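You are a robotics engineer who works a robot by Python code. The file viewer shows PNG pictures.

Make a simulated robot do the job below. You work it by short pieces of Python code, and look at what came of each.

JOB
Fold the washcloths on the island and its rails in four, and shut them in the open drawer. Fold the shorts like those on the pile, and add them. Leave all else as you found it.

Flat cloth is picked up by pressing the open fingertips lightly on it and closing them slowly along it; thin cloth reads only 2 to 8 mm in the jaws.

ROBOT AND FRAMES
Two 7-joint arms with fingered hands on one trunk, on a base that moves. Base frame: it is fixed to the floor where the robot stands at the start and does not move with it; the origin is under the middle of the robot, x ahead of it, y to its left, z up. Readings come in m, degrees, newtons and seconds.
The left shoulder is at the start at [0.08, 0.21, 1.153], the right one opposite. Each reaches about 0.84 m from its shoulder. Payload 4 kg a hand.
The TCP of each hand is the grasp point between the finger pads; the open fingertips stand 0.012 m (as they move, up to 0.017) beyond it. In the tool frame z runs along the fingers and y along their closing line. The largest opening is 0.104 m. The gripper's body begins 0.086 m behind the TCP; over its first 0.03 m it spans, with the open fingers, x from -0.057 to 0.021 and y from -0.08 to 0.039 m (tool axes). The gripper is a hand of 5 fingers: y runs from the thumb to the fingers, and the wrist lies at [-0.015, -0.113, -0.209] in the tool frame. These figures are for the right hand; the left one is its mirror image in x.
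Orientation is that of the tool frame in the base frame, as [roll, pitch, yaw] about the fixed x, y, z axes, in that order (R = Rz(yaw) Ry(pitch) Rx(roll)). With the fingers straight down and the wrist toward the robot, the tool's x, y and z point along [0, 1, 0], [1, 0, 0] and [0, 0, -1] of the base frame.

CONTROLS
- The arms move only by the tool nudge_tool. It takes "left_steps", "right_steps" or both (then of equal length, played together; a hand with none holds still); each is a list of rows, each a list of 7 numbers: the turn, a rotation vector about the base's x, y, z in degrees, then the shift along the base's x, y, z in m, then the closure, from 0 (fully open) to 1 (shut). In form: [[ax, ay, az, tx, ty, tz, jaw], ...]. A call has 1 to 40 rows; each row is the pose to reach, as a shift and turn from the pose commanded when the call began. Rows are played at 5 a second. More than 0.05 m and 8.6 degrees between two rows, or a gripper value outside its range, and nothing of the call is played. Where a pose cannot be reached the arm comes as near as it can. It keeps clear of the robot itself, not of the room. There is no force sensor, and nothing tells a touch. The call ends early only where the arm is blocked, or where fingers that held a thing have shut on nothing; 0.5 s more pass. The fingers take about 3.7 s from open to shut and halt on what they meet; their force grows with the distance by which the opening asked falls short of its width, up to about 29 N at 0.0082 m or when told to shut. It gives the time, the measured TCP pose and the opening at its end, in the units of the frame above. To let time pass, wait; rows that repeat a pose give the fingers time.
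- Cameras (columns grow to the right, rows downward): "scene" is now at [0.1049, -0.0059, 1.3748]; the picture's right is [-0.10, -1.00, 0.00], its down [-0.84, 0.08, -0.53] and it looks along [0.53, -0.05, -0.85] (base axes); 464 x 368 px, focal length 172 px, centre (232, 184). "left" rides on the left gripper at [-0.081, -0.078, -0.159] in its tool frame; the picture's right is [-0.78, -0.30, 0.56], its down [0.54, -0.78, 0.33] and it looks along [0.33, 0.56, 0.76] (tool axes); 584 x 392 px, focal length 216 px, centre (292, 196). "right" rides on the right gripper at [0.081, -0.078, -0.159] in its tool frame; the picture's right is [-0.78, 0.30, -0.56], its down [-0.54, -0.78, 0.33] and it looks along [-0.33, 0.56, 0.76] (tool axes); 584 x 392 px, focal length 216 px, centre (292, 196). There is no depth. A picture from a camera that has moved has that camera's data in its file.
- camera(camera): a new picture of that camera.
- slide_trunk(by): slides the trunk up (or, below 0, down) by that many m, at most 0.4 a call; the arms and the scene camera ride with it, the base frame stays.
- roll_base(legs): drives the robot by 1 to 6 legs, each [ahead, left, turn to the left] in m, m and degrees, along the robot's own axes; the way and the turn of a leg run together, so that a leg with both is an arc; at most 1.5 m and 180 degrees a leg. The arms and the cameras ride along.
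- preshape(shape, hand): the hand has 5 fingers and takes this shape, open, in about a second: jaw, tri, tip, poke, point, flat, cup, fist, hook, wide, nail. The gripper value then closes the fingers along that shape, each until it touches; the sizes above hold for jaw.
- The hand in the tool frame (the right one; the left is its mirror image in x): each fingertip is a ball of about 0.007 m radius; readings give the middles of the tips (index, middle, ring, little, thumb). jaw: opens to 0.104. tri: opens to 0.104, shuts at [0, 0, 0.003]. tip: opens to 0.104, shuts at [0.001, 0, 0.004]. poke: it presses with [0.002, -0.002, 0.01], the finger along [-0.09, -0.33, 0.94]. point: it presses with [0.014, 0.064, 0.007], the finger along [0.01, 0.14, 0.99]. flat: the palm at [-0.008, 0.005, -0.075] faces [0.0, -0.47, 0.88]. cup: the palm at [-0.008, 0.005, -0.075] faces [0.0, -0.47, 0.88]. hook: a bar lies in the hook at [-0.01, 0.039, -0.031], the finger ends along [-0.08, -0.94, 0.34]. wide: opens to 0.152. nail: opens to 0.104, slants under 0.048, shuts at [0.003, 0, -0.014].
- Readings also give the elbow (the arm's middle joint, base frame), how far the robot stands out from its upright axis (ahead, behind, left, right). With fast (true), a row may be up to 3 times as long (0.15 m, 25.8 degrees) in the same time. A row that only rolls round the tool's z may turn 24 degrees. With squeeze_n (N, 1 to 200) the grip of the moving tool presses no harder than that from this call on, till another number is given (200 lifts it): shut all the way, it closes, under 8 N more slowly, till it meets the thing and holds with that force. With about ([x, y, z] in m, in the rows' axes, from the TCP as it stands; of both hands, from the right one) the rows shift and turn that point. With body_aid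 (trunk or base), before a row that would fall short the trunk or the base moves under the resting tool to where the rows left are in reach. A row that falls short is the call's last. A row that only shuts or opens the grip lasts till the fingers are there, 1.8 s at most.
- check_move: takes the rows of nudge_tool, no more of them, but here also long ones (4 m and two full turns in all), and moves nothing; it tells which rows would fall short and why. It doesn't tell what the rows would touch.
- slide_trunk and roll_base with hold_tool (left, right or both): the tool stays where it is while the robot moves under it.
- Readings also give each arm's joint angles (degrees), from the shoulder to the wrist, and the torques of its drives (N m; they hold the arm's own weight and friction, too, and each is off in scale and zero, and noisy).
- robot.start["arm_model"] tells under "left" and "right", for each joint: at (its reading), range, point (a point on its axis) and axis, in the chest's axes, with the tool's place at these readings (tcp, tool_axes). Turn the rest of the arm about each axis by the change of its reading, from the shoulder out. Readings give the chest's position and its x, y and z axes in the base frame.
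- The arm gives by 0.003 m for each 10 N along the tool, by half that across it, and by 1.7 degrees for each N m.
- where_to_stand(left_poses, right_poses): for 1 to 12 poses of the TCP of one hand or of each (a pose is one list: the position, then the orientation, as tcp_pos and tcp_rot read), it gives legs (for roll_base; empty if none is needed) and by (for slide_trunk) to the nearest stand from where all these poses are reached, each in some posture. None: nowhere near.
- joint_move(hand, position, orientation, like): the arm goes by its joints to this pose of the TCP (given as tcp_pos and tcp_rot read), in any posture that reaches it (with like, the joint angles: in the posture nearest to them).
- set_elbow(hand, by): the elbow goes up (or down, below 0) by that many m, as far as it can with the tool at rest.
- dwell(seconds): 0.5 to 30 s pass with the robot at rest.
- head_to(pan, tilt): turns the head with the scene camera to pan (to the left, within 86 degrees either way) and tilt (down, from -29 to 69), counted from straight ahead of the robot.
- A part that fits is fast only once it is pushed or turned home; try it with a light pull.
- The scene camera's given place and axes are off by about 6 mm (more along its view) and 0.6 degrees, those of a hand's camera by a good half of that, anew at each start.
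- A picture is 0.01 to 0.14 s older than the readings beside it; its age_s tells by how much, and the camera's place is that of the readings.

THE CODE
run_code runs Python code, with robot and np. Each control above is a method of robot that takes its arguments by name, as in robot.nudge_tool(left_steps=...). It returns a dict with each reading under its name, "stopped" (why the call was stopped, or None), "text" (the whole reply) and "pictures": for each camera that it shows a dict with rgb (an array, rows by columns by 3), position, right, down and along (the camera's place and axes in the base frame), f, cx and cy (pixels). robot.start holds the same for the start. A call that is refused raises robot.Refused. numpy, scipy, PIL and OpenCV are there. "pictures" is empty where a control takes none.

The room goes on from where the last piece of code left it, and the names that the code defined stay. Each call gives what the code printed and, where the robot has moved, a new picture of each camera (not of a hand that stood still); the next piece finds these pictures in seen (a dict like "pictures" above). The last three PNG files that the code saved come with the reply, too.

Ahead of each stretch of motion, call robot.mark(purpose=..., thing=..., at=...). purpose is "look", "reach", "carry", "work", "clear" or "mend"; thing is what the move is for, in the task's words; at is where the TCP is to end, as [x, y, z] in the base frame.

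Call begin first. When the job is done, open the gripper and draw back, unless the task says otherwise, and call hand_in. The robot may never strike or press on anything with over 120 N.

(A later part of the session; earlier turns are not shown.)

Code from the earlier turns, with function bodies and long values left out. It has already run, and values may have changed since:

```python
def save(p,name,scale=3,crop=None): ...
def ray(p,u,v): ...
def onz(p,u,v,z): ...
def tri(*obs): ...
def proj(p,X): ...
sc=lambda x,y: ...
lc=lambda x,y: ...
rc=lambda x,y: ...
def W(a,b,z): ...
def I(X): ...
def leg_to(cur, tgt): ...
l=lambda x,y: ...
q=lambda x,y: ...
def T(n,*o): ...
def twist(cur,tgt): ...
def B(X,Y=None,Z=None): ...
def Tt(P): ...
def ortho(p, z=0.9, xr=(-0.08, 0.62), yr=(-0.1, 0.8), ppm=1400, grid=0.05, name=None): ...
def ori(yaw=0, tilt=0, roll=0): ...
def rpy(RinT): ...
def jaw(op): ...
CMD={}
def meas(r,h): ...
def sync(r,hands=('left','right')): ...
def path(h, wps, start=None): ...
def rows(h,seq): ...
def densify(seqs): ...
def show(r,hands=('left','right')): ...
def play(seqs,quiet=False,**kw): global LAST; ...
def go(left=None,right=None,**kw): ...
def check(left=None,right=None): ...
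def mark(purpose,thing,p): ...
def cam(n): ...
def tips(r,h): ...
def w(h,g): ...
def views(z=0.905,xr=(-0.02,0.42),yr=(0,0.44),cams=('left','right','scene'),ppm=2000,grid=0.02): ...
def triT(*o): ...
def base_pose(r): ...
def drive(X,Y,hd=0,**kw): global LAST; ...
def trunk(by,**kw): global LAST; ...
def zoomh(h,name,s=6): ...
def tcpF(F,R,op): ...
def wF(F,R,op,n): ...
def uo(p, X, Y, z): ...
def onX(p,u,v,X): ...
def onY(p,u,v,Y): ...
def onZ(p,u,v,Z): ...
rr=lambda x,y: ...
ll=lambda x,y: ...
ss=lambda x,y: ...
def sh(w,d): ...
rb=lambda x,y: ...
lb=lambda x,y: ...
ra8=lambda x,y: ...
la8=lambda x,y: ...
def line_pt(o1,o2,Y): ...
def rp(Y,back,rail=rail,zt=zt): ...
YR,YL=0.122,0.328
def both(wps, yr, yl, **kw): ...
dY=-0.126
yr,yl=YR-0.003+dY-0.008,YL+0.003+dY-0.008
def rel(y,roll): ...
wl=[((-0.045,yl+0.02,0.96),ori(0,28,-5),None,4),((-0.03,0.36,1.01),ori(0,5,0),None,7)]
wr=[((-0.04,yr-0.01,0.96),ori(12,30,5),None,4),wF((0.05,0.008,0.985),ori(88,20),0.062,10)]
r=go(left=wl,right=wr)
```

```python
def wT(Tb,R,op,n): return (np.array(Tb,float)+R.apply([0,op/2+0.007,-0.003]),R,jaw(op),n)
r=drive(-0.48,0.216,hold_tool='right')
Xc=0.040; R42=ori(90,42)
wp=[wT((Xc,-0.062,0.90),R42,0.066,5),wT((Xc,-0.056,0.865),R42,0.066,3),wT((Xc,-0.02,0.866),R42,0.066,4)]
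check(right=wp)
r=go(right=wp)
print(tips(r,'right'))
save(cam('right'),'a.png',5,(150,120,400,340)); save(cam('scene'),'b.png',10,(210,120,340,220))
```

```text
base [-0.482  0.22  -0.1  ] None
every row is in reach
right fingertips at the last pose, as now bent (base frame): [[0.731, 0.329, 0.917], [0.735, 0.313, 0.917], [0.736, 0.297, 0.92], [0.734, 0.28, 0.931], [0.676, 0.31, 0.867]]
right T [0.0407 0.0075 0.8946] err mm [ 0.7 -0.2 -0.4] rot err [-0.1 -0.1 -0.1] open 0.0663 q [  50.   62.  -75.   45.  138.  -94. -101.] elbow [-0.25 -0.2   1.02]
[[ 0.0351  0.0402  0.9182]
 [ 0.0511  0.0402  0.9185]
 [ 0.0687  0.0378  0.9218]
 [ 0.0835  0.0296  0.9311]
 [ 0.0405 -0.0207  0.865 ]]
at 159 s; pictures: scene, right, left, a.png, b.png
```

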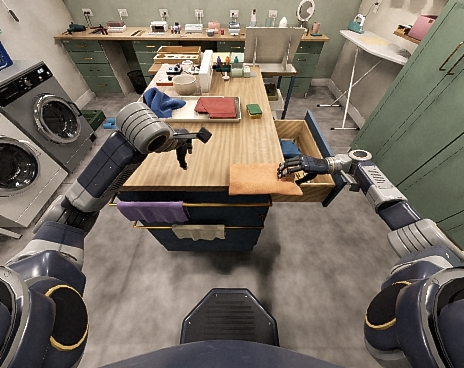

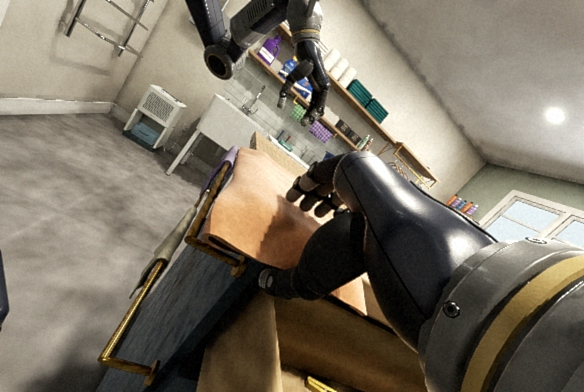

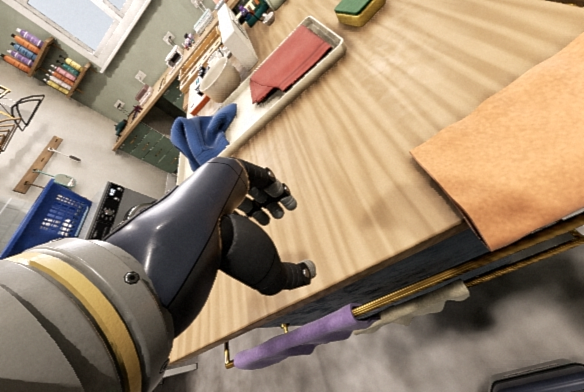

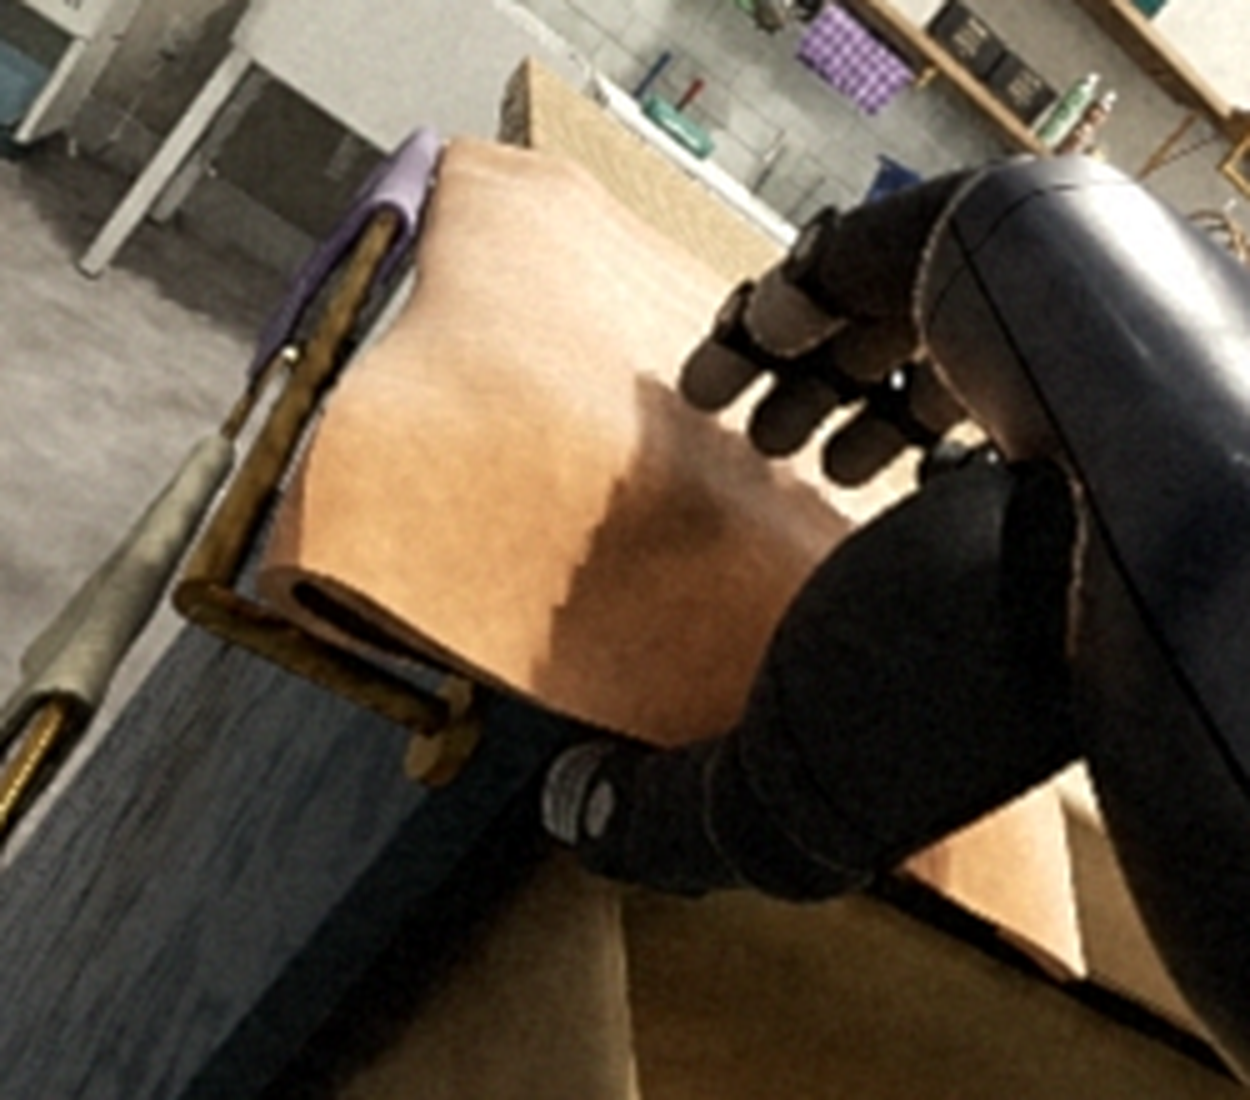

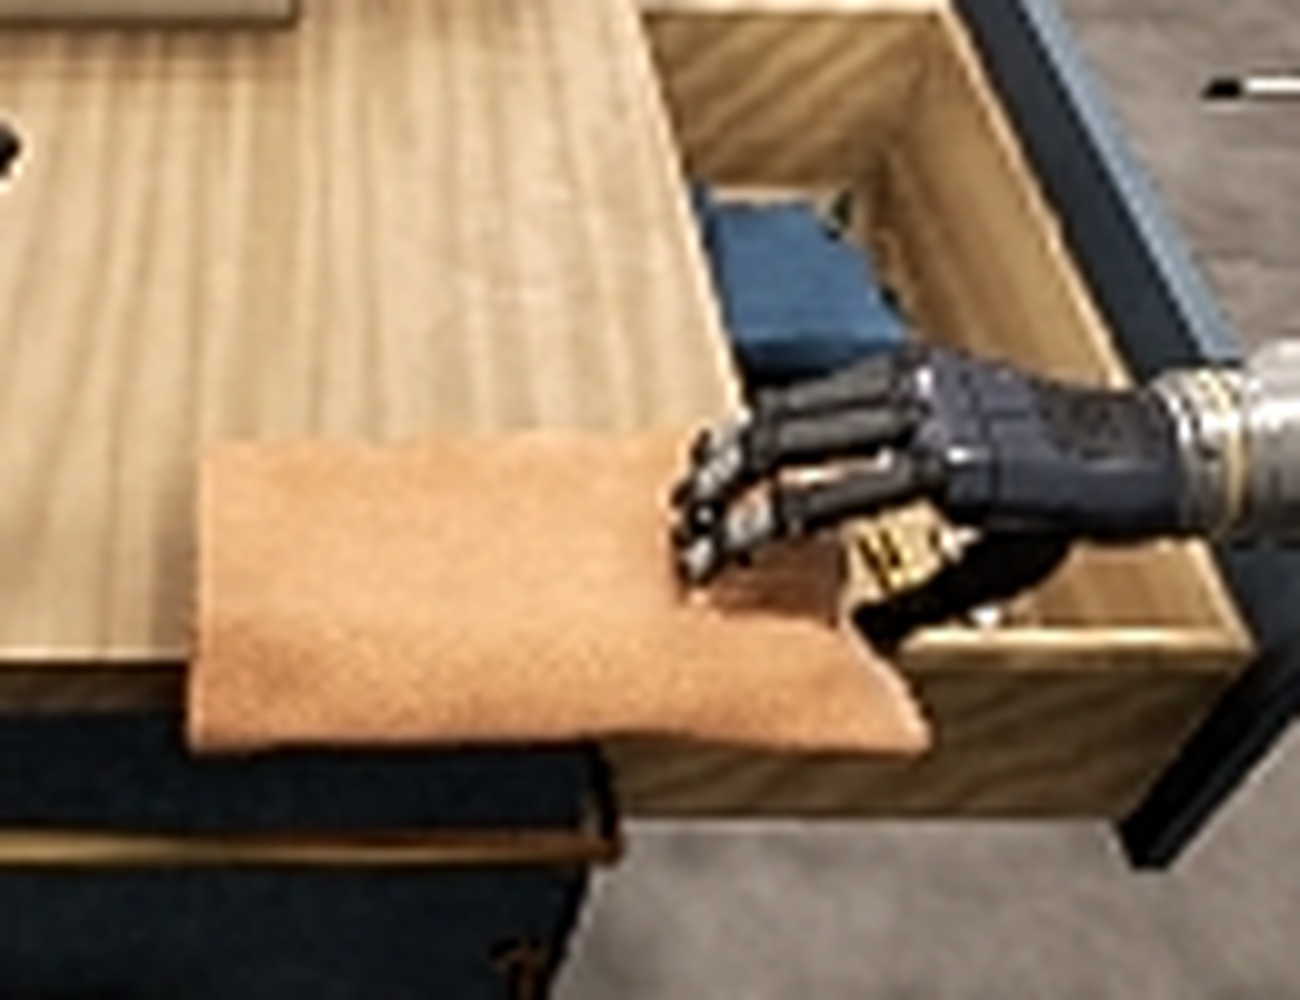

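```python
mark('work','orange washcloth, second fold',[Xc,0.19,0.935])
r=go(right=[wT((Xc,-0.014,0.884),R42,0.038,6),wT((Xc,-0.011,0.902),R42,0.008,6),(None,None,1.0,3)],squeeze_n=12)
print(tips(r,'right'))
save(cam('right'),'c.png',5,(150,120,400,340))
r=go(right=[((Xc,0.010,0.955),ori(90,30),1.0,5),((Xc,0.048,0.99),ori(90,15),1.0,4),((Xc,0.097,1.0),ori(90,0),1.0,4),((Xc,0.143,0.982),ori(90,-10),1.0,4),((Xc,0.172,0.955),ori(90,-16),1.0,4)])
views(0.906,(-0.08,0.25),(-0.1,0.3),cams=('left','right'),ppm=2400)
```

```text
right T [ 0.0401 -0.0047  0.9111] err mm [ 0.1  0.1 -0.5] rot err [-0.  -0.1 -0.1] open 0.0127 q [  51.   63.  -74.   45.  138.  -95. -100.] elbow [-0.25 -0.21  1.02]
[[ 0.0334  0.0074  0.9159]
 [ 0.0508  0.0064  0.9176]
 [ 0.0679  0.0032  0.9165]
 [ 0.083  -0.0041  0.9271]
 [ 0.0385 -0.0093  0.9059]]
right T [0.0408 0.1718 0.9543] err mm [ 0.8 -0.2 -0.7] rot err [-0.1  0.1 -0.1] open 0.0115 q [ 22.  96. -94.  71. 111. -73. -43.] elbow [-0.13 -0.12  1.2 ]
at 168 s; pictures: scene, right, c.png, a.png, b.png
```

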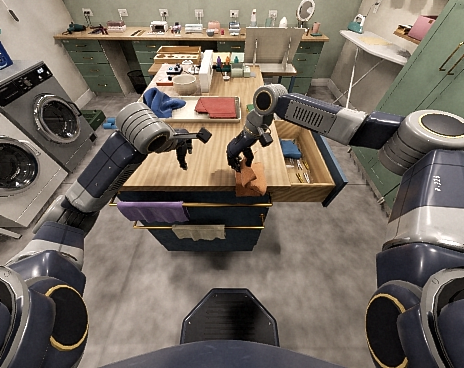

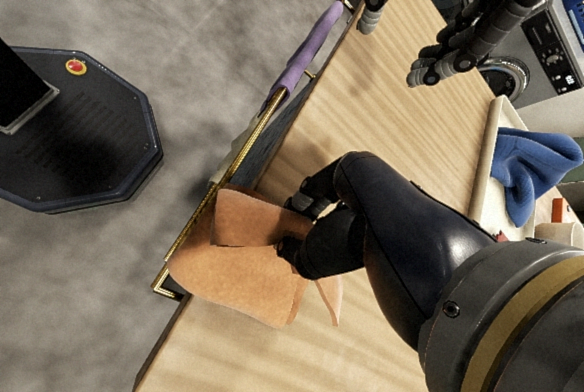

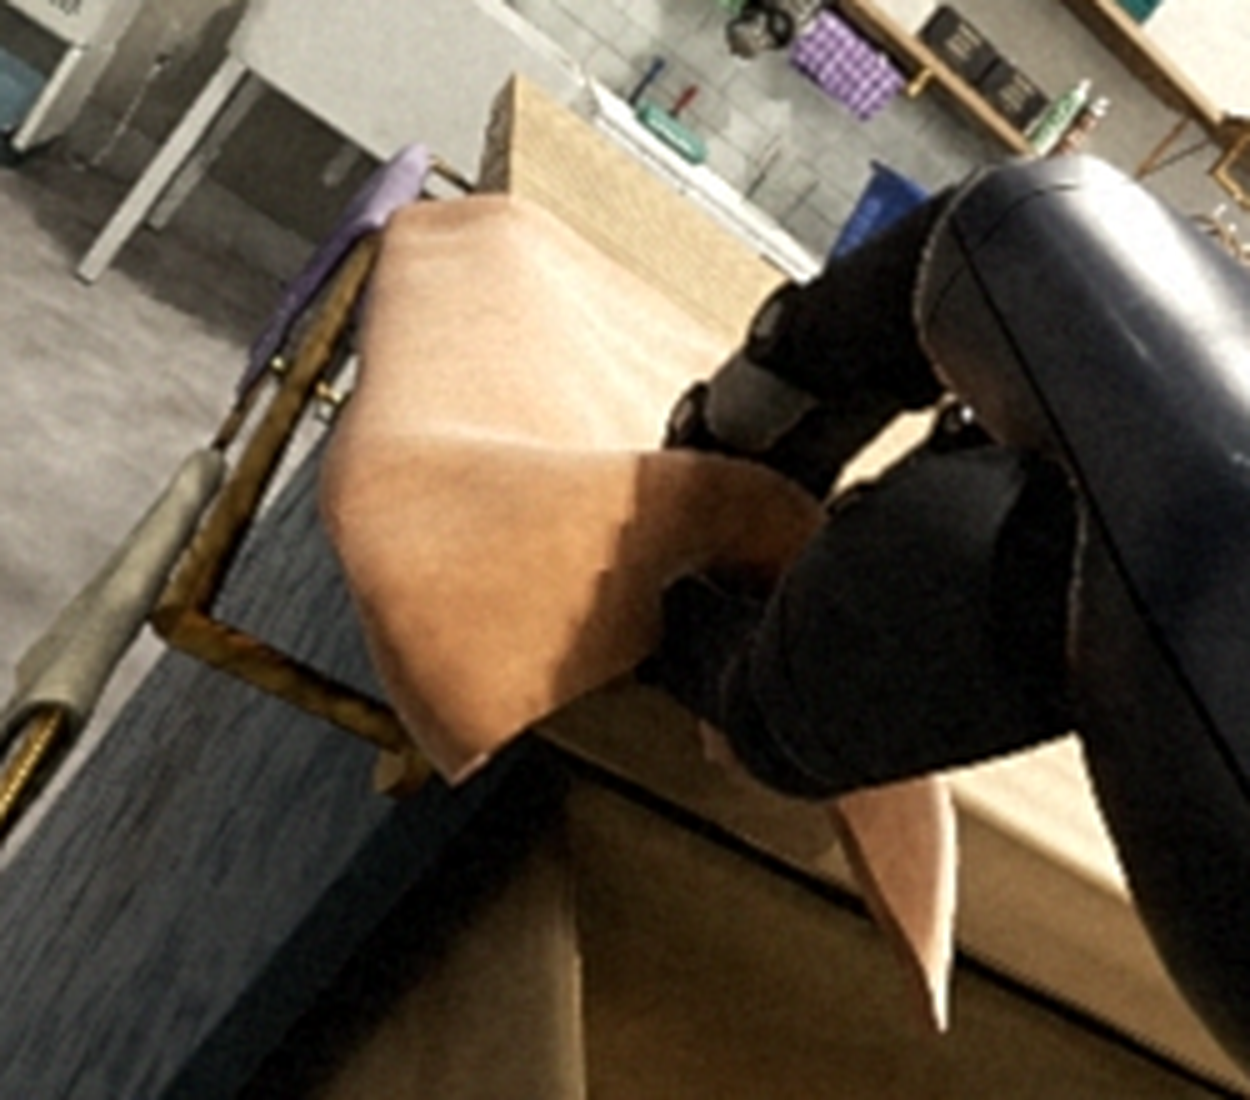

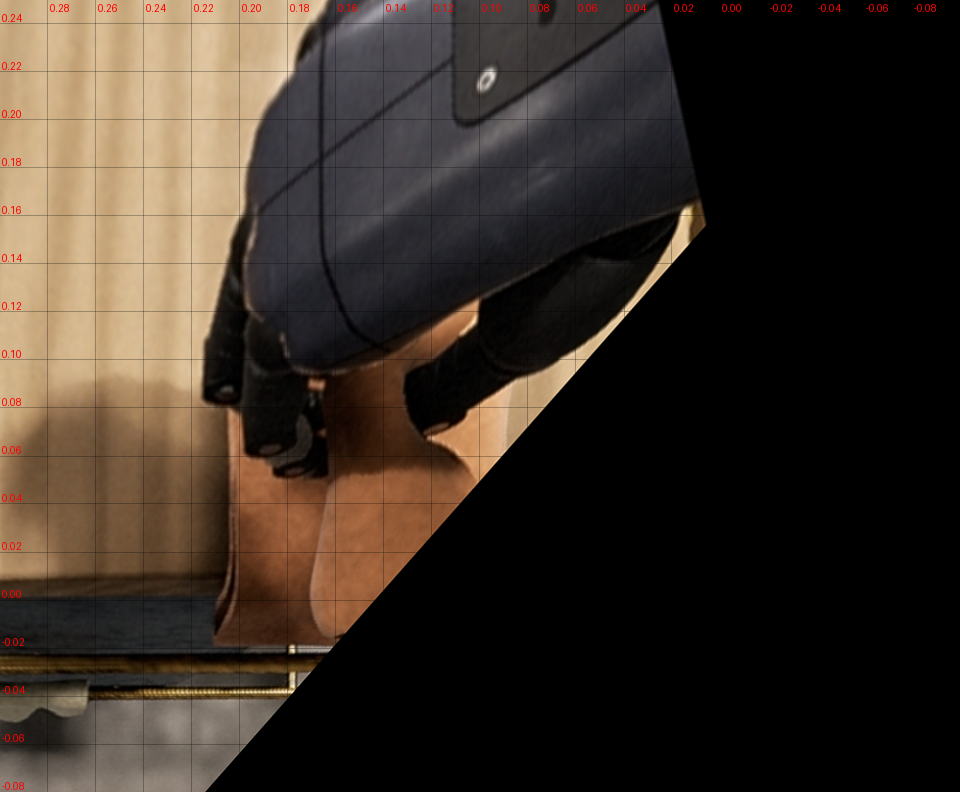

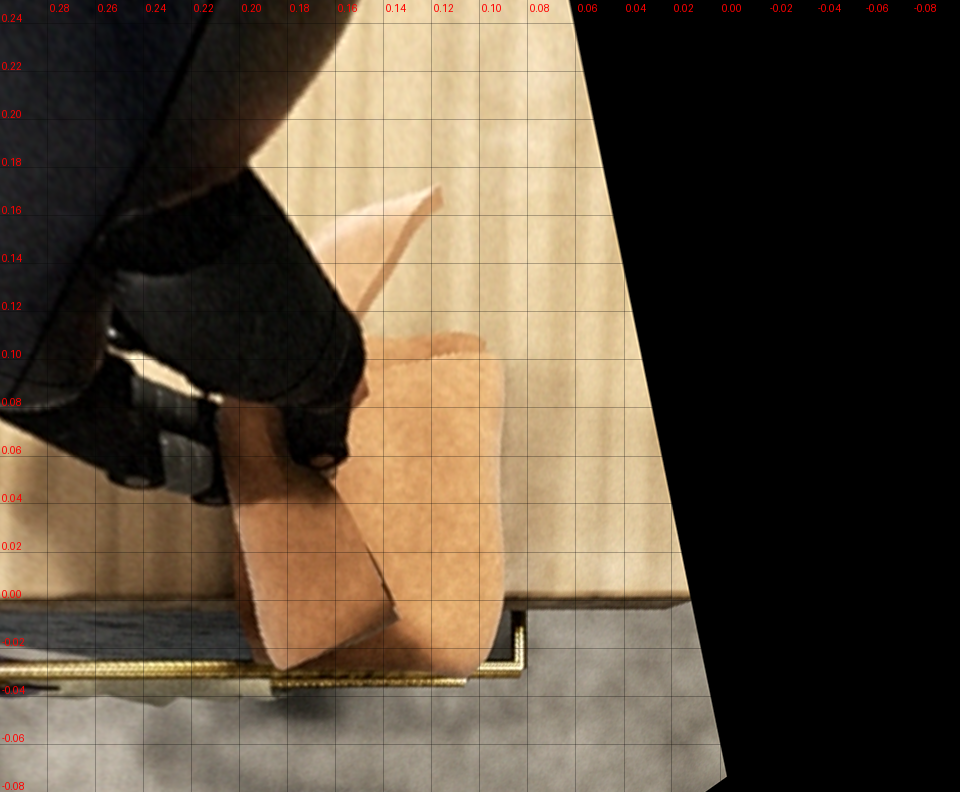

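```python
wr=[((Xc,0.170,0.932),ori(90,-24),1.0,5),wT((Xc,0.163,0.932),ori(90,2),0.045,9),wT((Xc,0.215,0.931),ori(90,10),0.05,7),wT((Xc,0.225,0.97),ori(85,10),0.055,3)]
r=go(right=wr,left=[((0.0,0.45,1.02),None,None,6)])
mark('reach','orange washcloth, near side of the packet',[-0.01,0.15,0.9])
r=go(right=[((0.0,0.2,1.01),ori(55,12),jaw(0.06),5),((-0.04,0.15,1.0),ori(0,15,0),jaw(0.066),8)])
views(0.912,(-0.08,0.2),(0.0,0.3),cams=('left','right','scene'),ppm=2800)
```

```text
left T [0.0009 0.4513 1.0195] err mm [ 0.9  1.3 -0.5] rot err [ 0.   0.1 -0. ] open 0.0493 q [  52.   60.  -53.  118.   43. -102.   34.] elbow [-0.26  0.64  1.01]
right T [0.0434 0.2581 0.9788] err mm [ 0.5 -0.2 -0.1] rot err [-0.2  0.3  0. ] open 0.0535 q [ 24.  87. -86.  74. 116. -56. -44.] elbow [-0.13 -0.13  1.15]
right T [-0.0393  0.1503  1.0002] err mm [0.7 0.3 0.2] rot err [-0.  -0.3 -0.1] open 0.0635 q [ 30.  98. -92. 127.  43. -91.  99.] elbow [-0.15 -0.16  1.21]
at 176 s; pictures: scene, right, left, a.png, b.png, c.png
```

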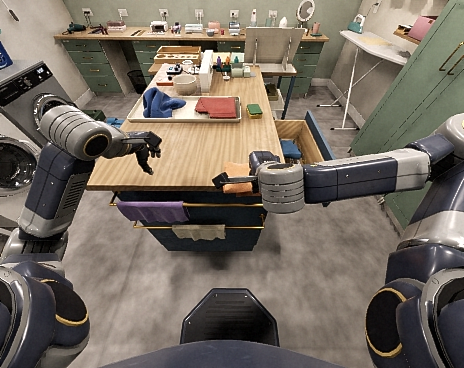

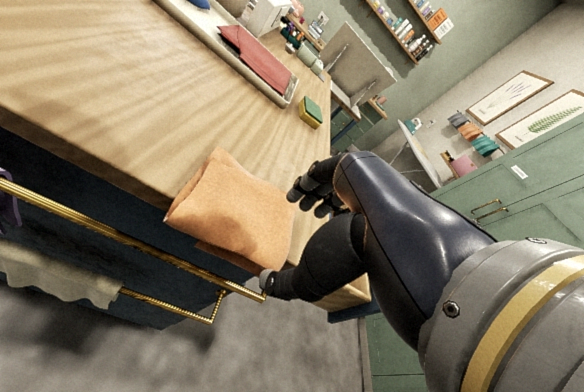

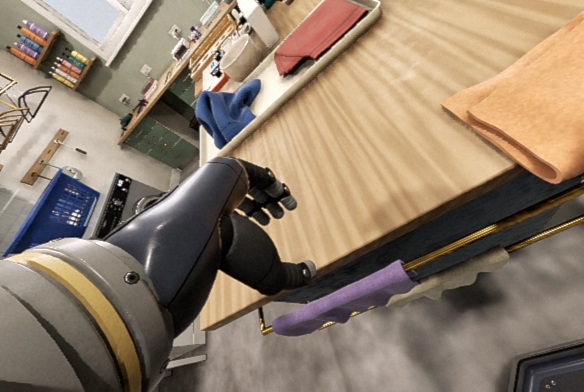

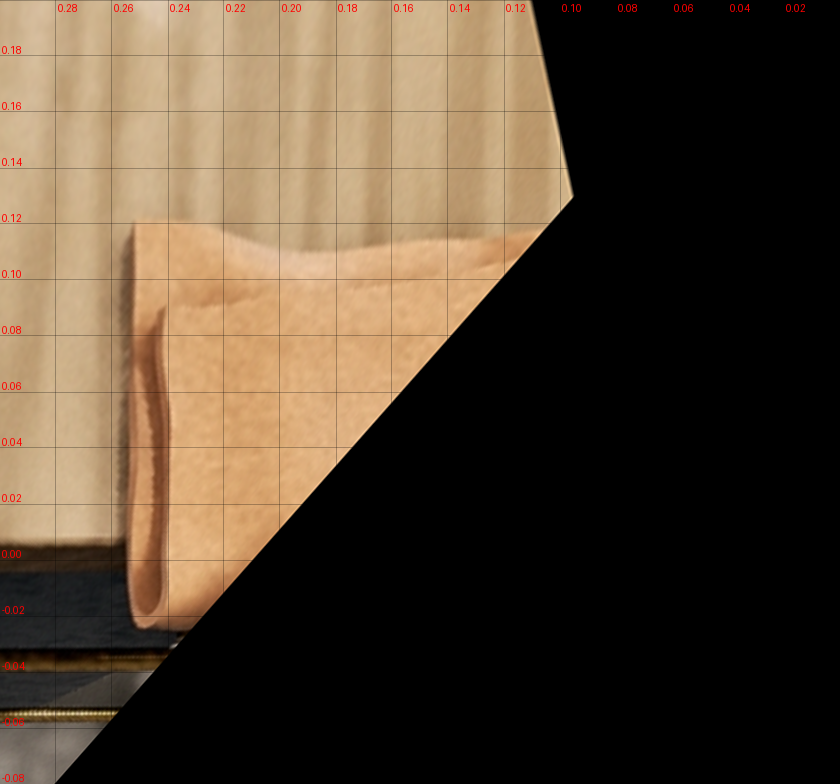

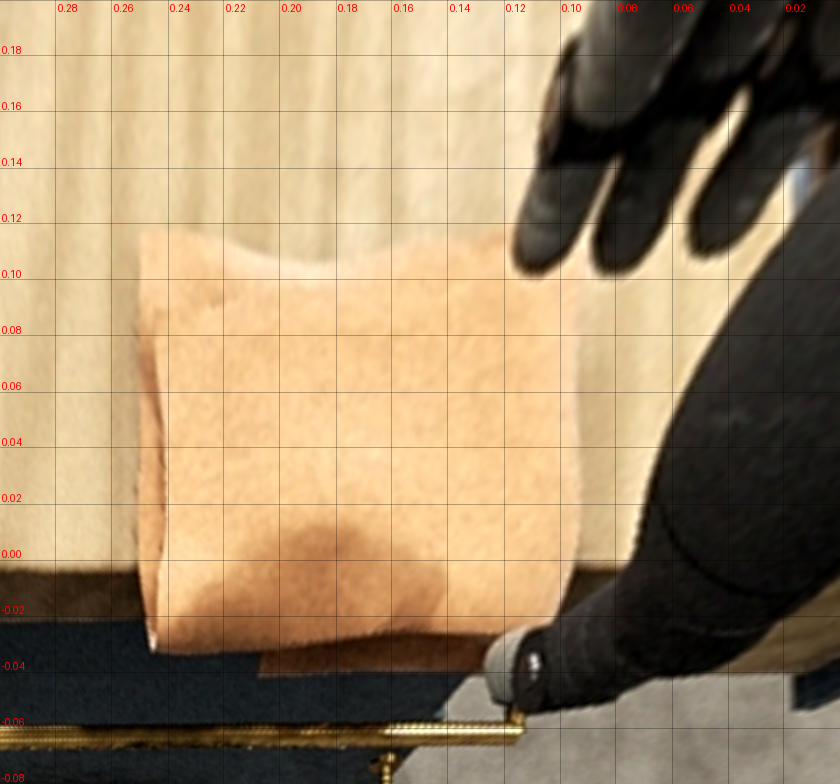

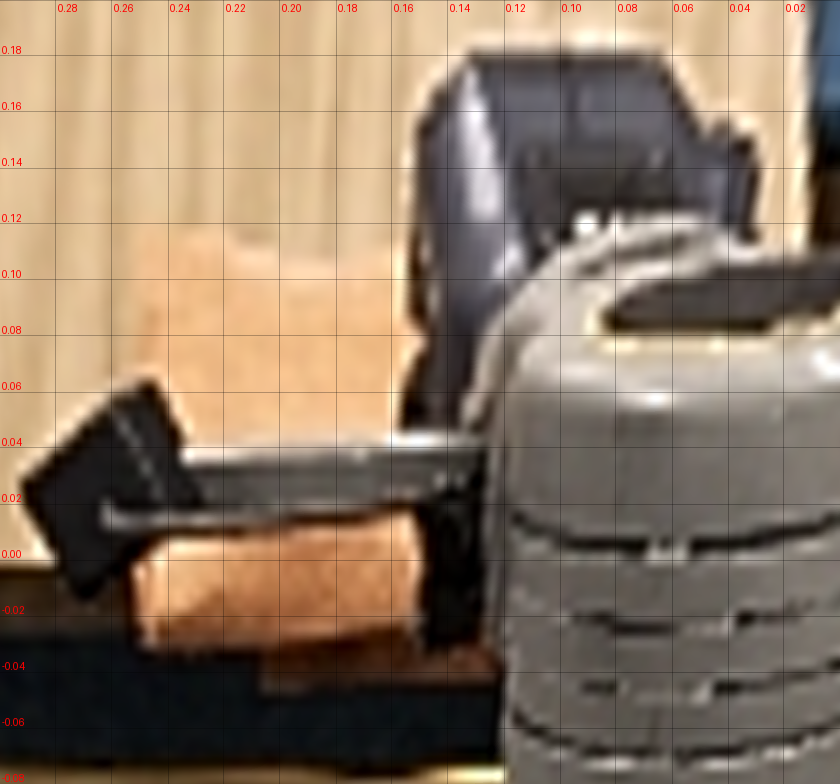

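```python
Xm=0.042
mark('mend','orange washcloth, set the top half back 4 cm',[Xm,0.2,0.92])
wl=[wT((Xm,0.30,0.97),ori(-88,13),0.04,11),wT((Xm,0.267,0.93),ori(-90,13),0.04,4),wT((Xm,0.267,0.9055),ori(-90,13),0.04,4)]
check(left=wl)
r=go(left=wl,right=[((-0.04,0.06,1.01),None,None,8)])
print(tips(r,'left'))
r=go(left=[wT((Xm,0.251,0.9058),ori(-90,18),0.026,4),wT((Xm,0.24,0.9062),ori(-90,24),0.014,4)])
print(tips(r,'left'))
save(cam('left'),'a.png',5,(184,120,434,340)); save(cam('right'),'b.png',5,(30,60,280,280))
```

```text
every row is in reach
left fingertips at the last pose, as now bent (base frame): [[0.897, 0.367, 0.917], [0.901, 0.351, 0.917], [0.906, 0.335, 0.92], [0.909, 0.32, 0.934], [0.961, 0.375, 0.904]]
left T [0.0421 0.2426 0.9185] err mm [0.1 1.2 4. ] rot err [-0.1  0.1  0.3] open 0.0405 q [ 25.  56. -53.  72.  88. -81. -58.] elbow [-0.19  0.55  0.99]
right T [-0.0397  0.0594  1.0095] err mm [ 0.3 -0.6 -0.5] rot err [-0.1  0.2 -0. ] open 0.0635 q [ 57.  99. -88. 134.  46. -76.  86.] elbow [-0.25 -0.25  1.21]
[[0.0366 0.2153 0.9205]
 [0.053  0.2153 0.9206]
 [0.0697 0.215  0.9238]
 [0.0856 0.2162 0.937 ]
 [0.0415 0.2683 0.9095]]
left T [0.0427 0.229  0.9149] err mm [0.7 0.5 0.3] rot err [ 0.1 -0.  -0.1] open 0.013 q [ 25.  51. -49.  70.  93. -79. -65.] elbow [-0.2   0.54  0.97]
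[[0.0367 0.2176 0.9167]
 [0.054  0.2171 0.9183]
 [0.0693 0.2196 0.9177]
 [0.086  0.2229 0.9308]
 [0.0421 0.2346 0.9128]]
at 183 s; pictures: scene, right, left, a.png, b.png
```

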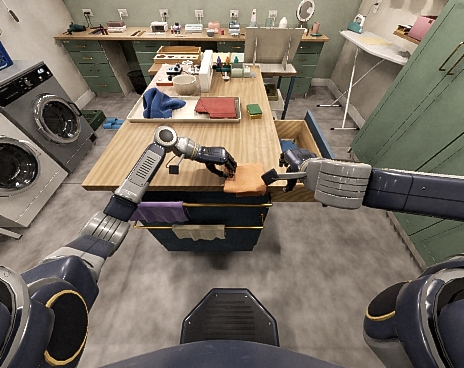

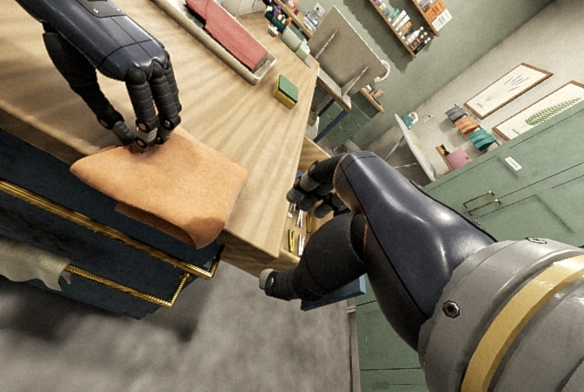

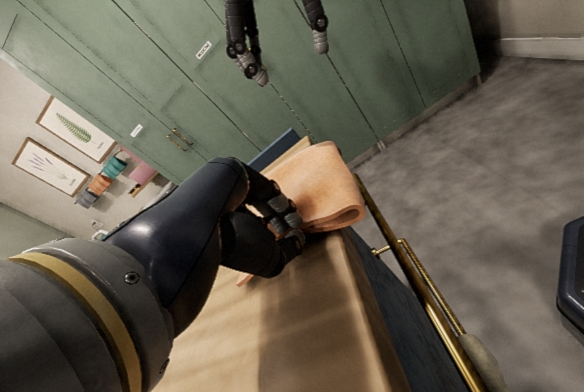

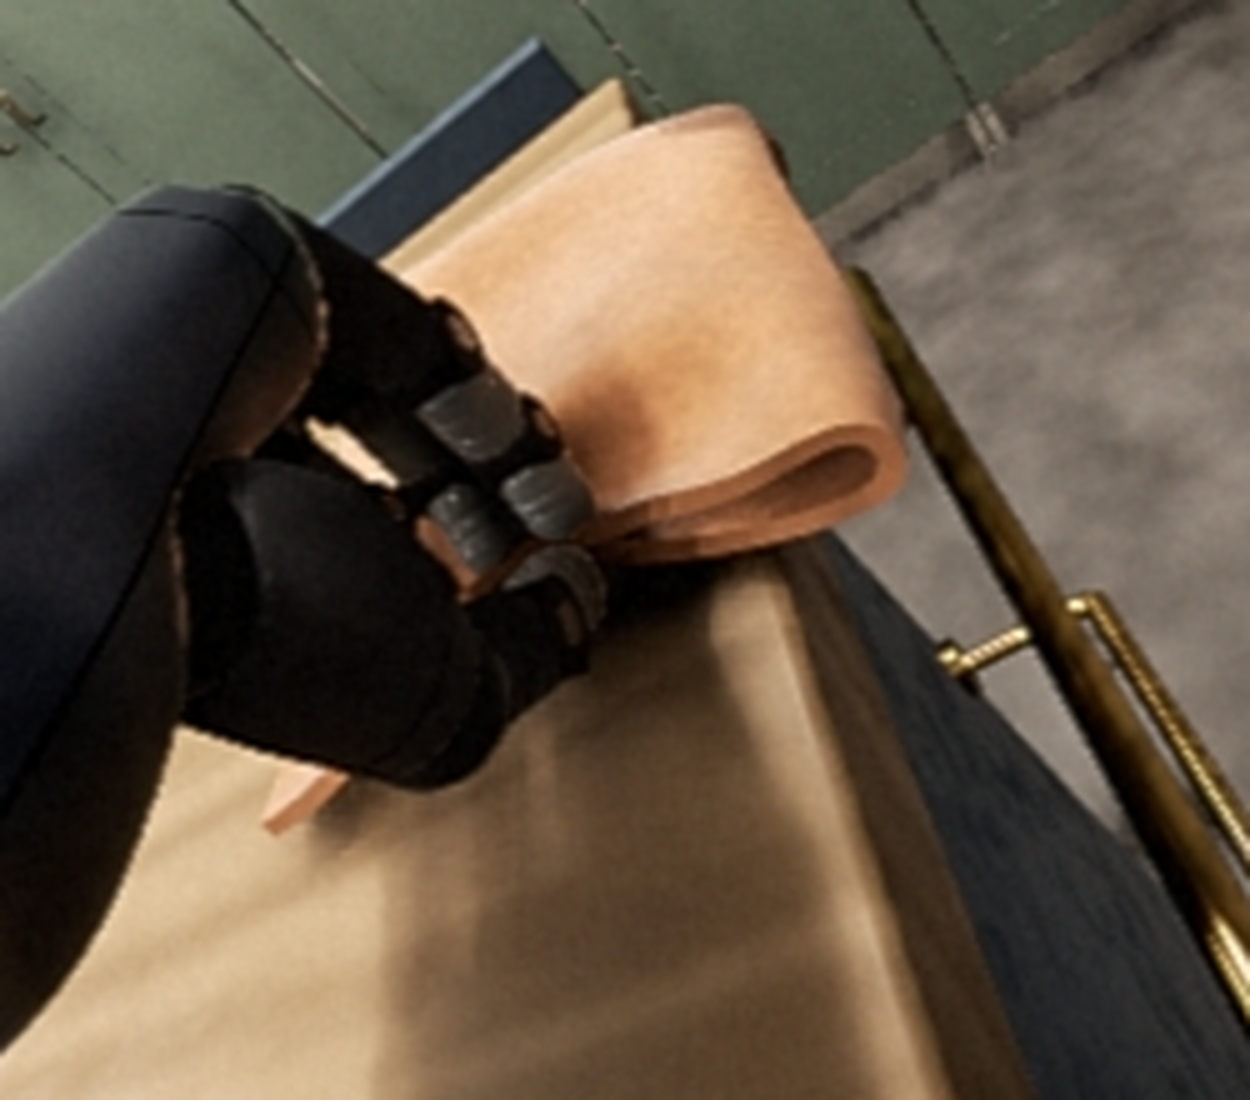

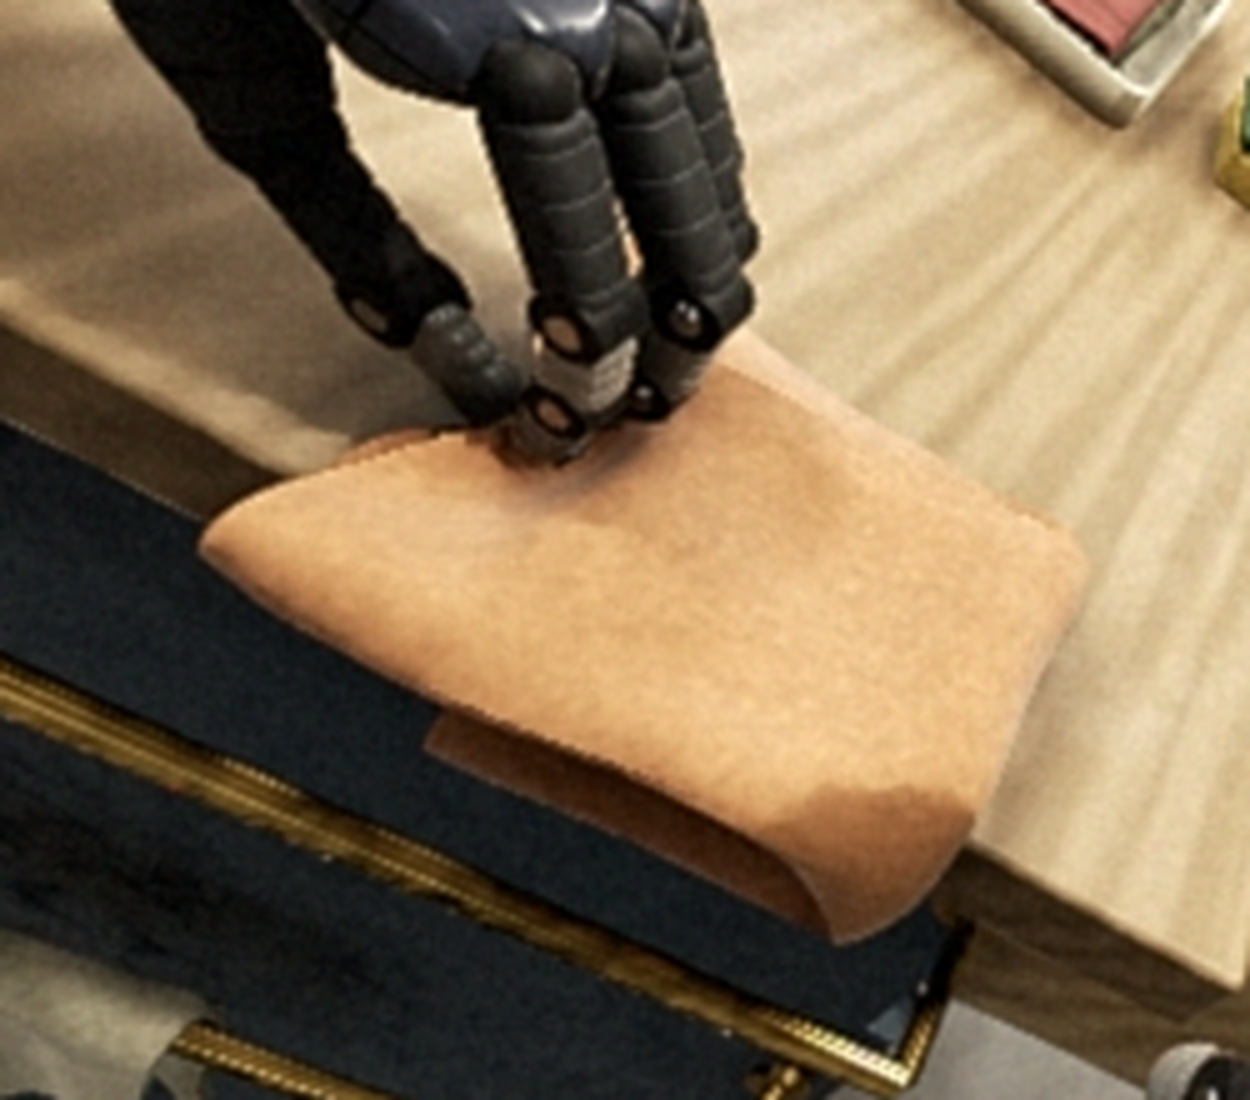

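```python
p=CMD['left'][0].copy()
r=go(left=[((p[0],p[1],p[2]+0.002),None,1.0,3),(None,None,1.0,1),((p[0],p[1]-0.018,0.955),ori(-90,18),1.0,5),((p[0],p[1]-0.044,0.955),ori(-90,22),1.0,4),((p[0],p[1]-0.042,0.932),ori(-90,28),1.0,4)])
print(tips(r,'left'))
save(cam('left'),'a.png',5,(184,120,434,340)); save(cam('right'),'b.png',5,(30,60,280,280)); ortho(cam('scene'),0.912,(-0.08,0.2),(0.0,0.3),2800,0.02,'c.png')
```

```text
left T [0.0422 0.1864 0.9333] err mm [ 0.2 -0.   1.3] rot err [0.1 0.  0.3] open 0.0035 q [ 20.  51. -48.  71.  94. -74. -63.] elbow [-0.19  0.52  0.97]
[[0.0375 0.1762 0.9344]
 [0.0529 0.1786 0.9339]
 [0.0691 0.1844 0.9354]
 [0.084  0.1876 0.9463]
 [0.041  0.1905 0.9302]]
at 186 s; pictures: scene, left, a.png, b.png, c.png
```

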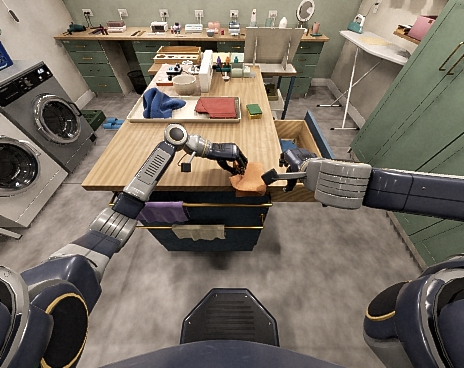

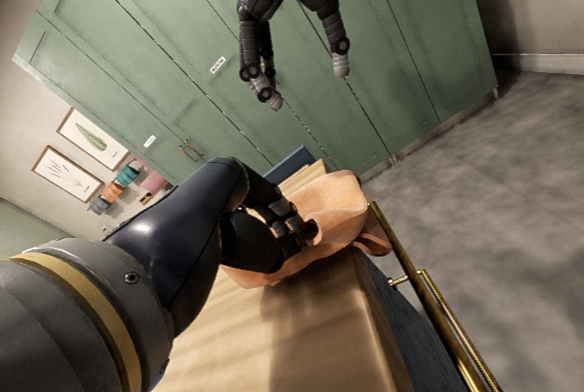

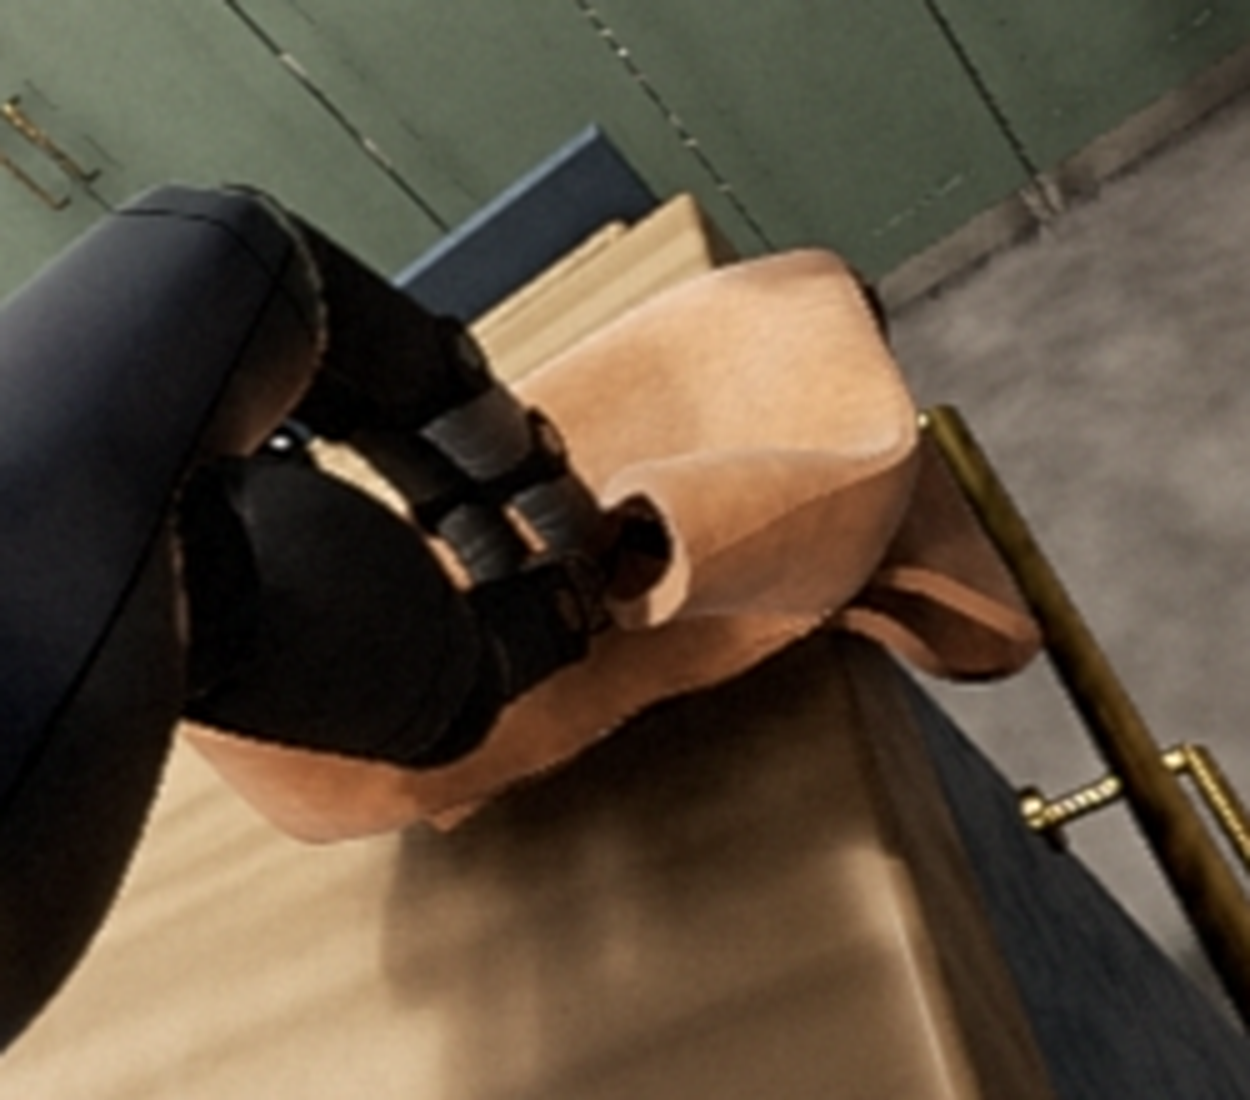

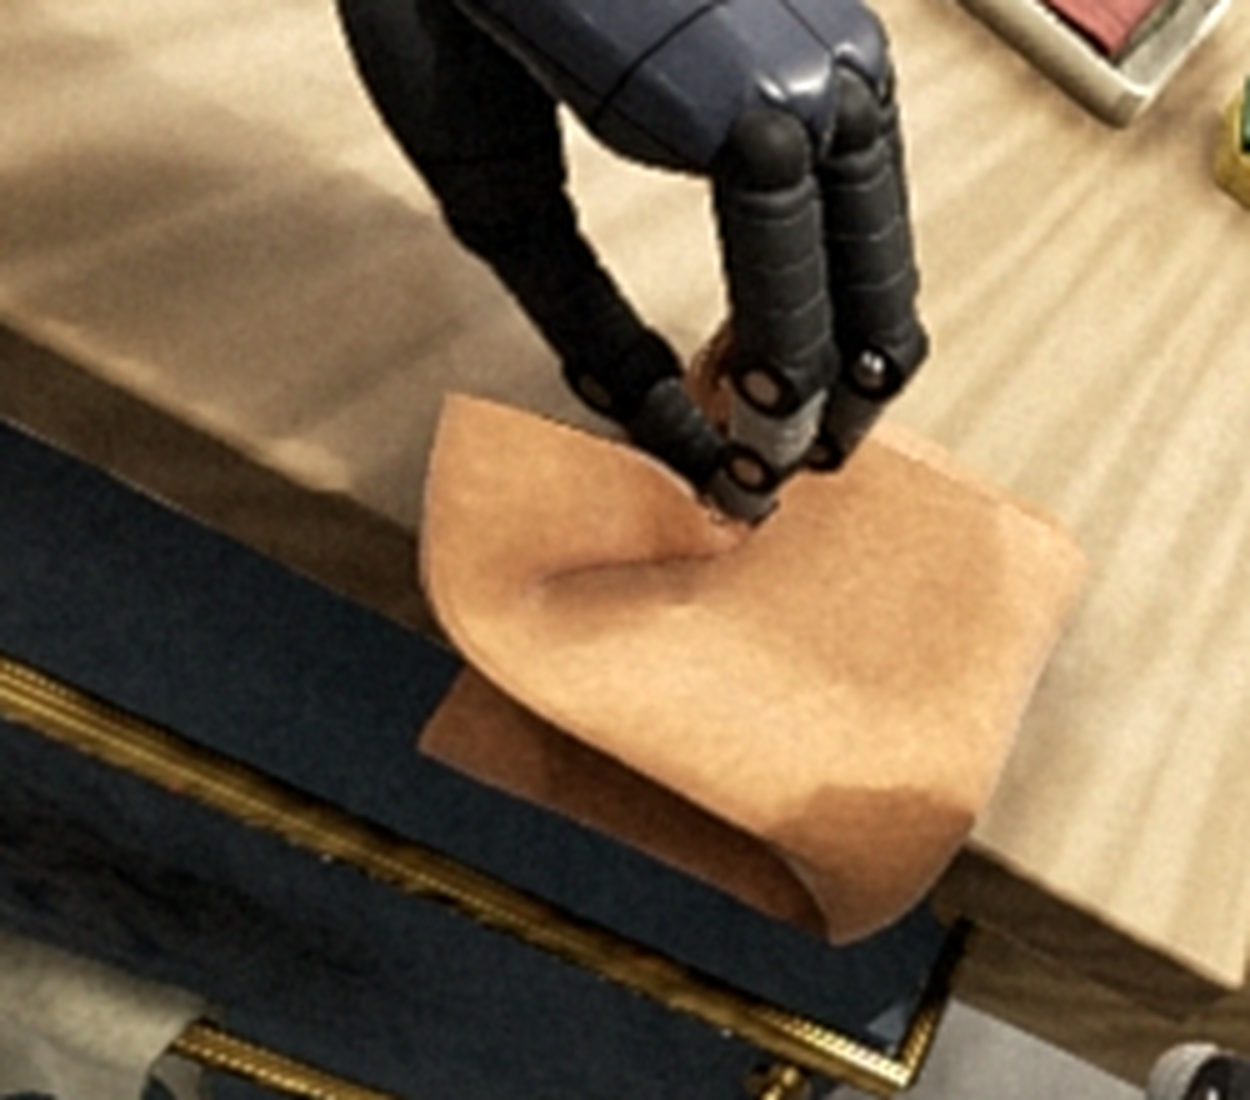

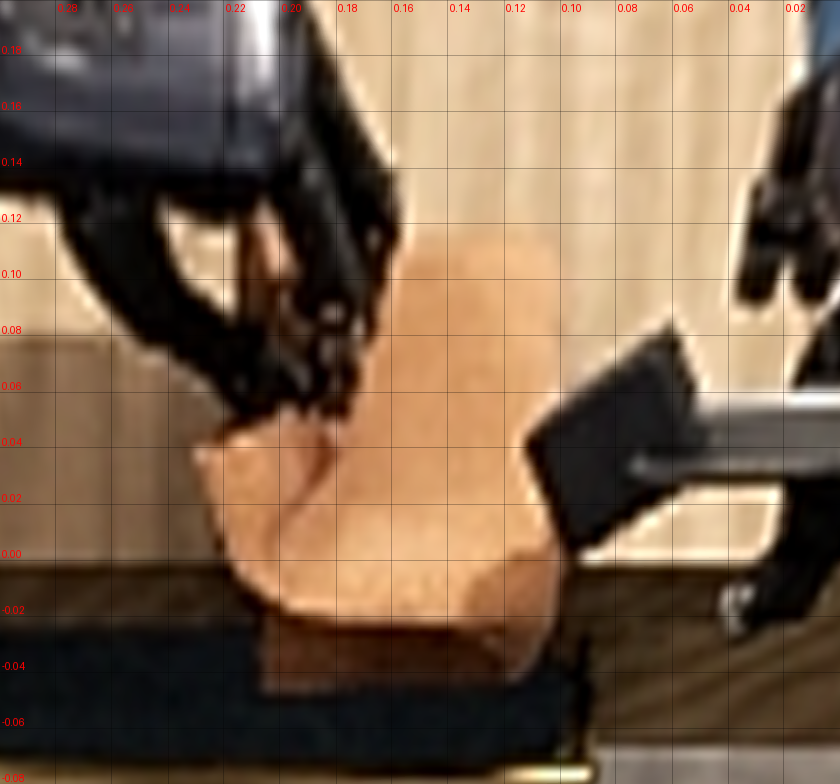

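```python
o=lambda t:ori(-90,t)
wl=[((Xm,0.155,0.985),o(24),1.0,5),((Xm,0.09,1.012),o(20),1.0,5),((Xm,0.052,0.998),o(20),1.0,4),((Xm,0.07,0.998),o(24),1.0,3),((Xm,0.122,0.988),o(30),1.0,4),((Xm,0.158,0.958),o(34),1.0,4),((Xm,0.174,0.934),o(36),1.0,4)]
check(left=wl)
r=go(left=wl,right=[((-0.04,-0.08,1.02),None,None,6)])
save(cam('left'),'a.png',5,(184,120,434,340)); save(cam('right'),'b.png',5,(0,40,250,260)); ortho(cam('scene'),0.912,(-0.08,0.2),(0.0,0.3),2800,0.02,'c.png')
```

```text
every row is in reach
left fingertips at the last pose, as now bent (base frame): [[0.854, 0.356, 0.936], [0.859, 0.341, 0.936], [0.868, 0.327, 0.935], [0.877, 0.313, 0.946], [0.868, 0.355, 0.93]]
left T [0.0424 0.1734 0.9336] err mm [ 0.4 -0.6 -0.4] rot err [0.1 0.1 0.1] open 0.0037 q [ 19.  47. -44.  68.  99. -73. -70.] elbow [-0.21  0.51  0.95]
right T [-0.0394 -0.0804  1.0196] err mm [ 0.6 -0.4 -0.4] rot err [ 0.  -0.1  0. ] open 0.0635 q [ 94.  99. -86. 129.  61. -48.  52.] elbow [-0.44 -0.29  1.21]
at 193 s; pictures: scene, right, left, a.png, b.png, c.png
```

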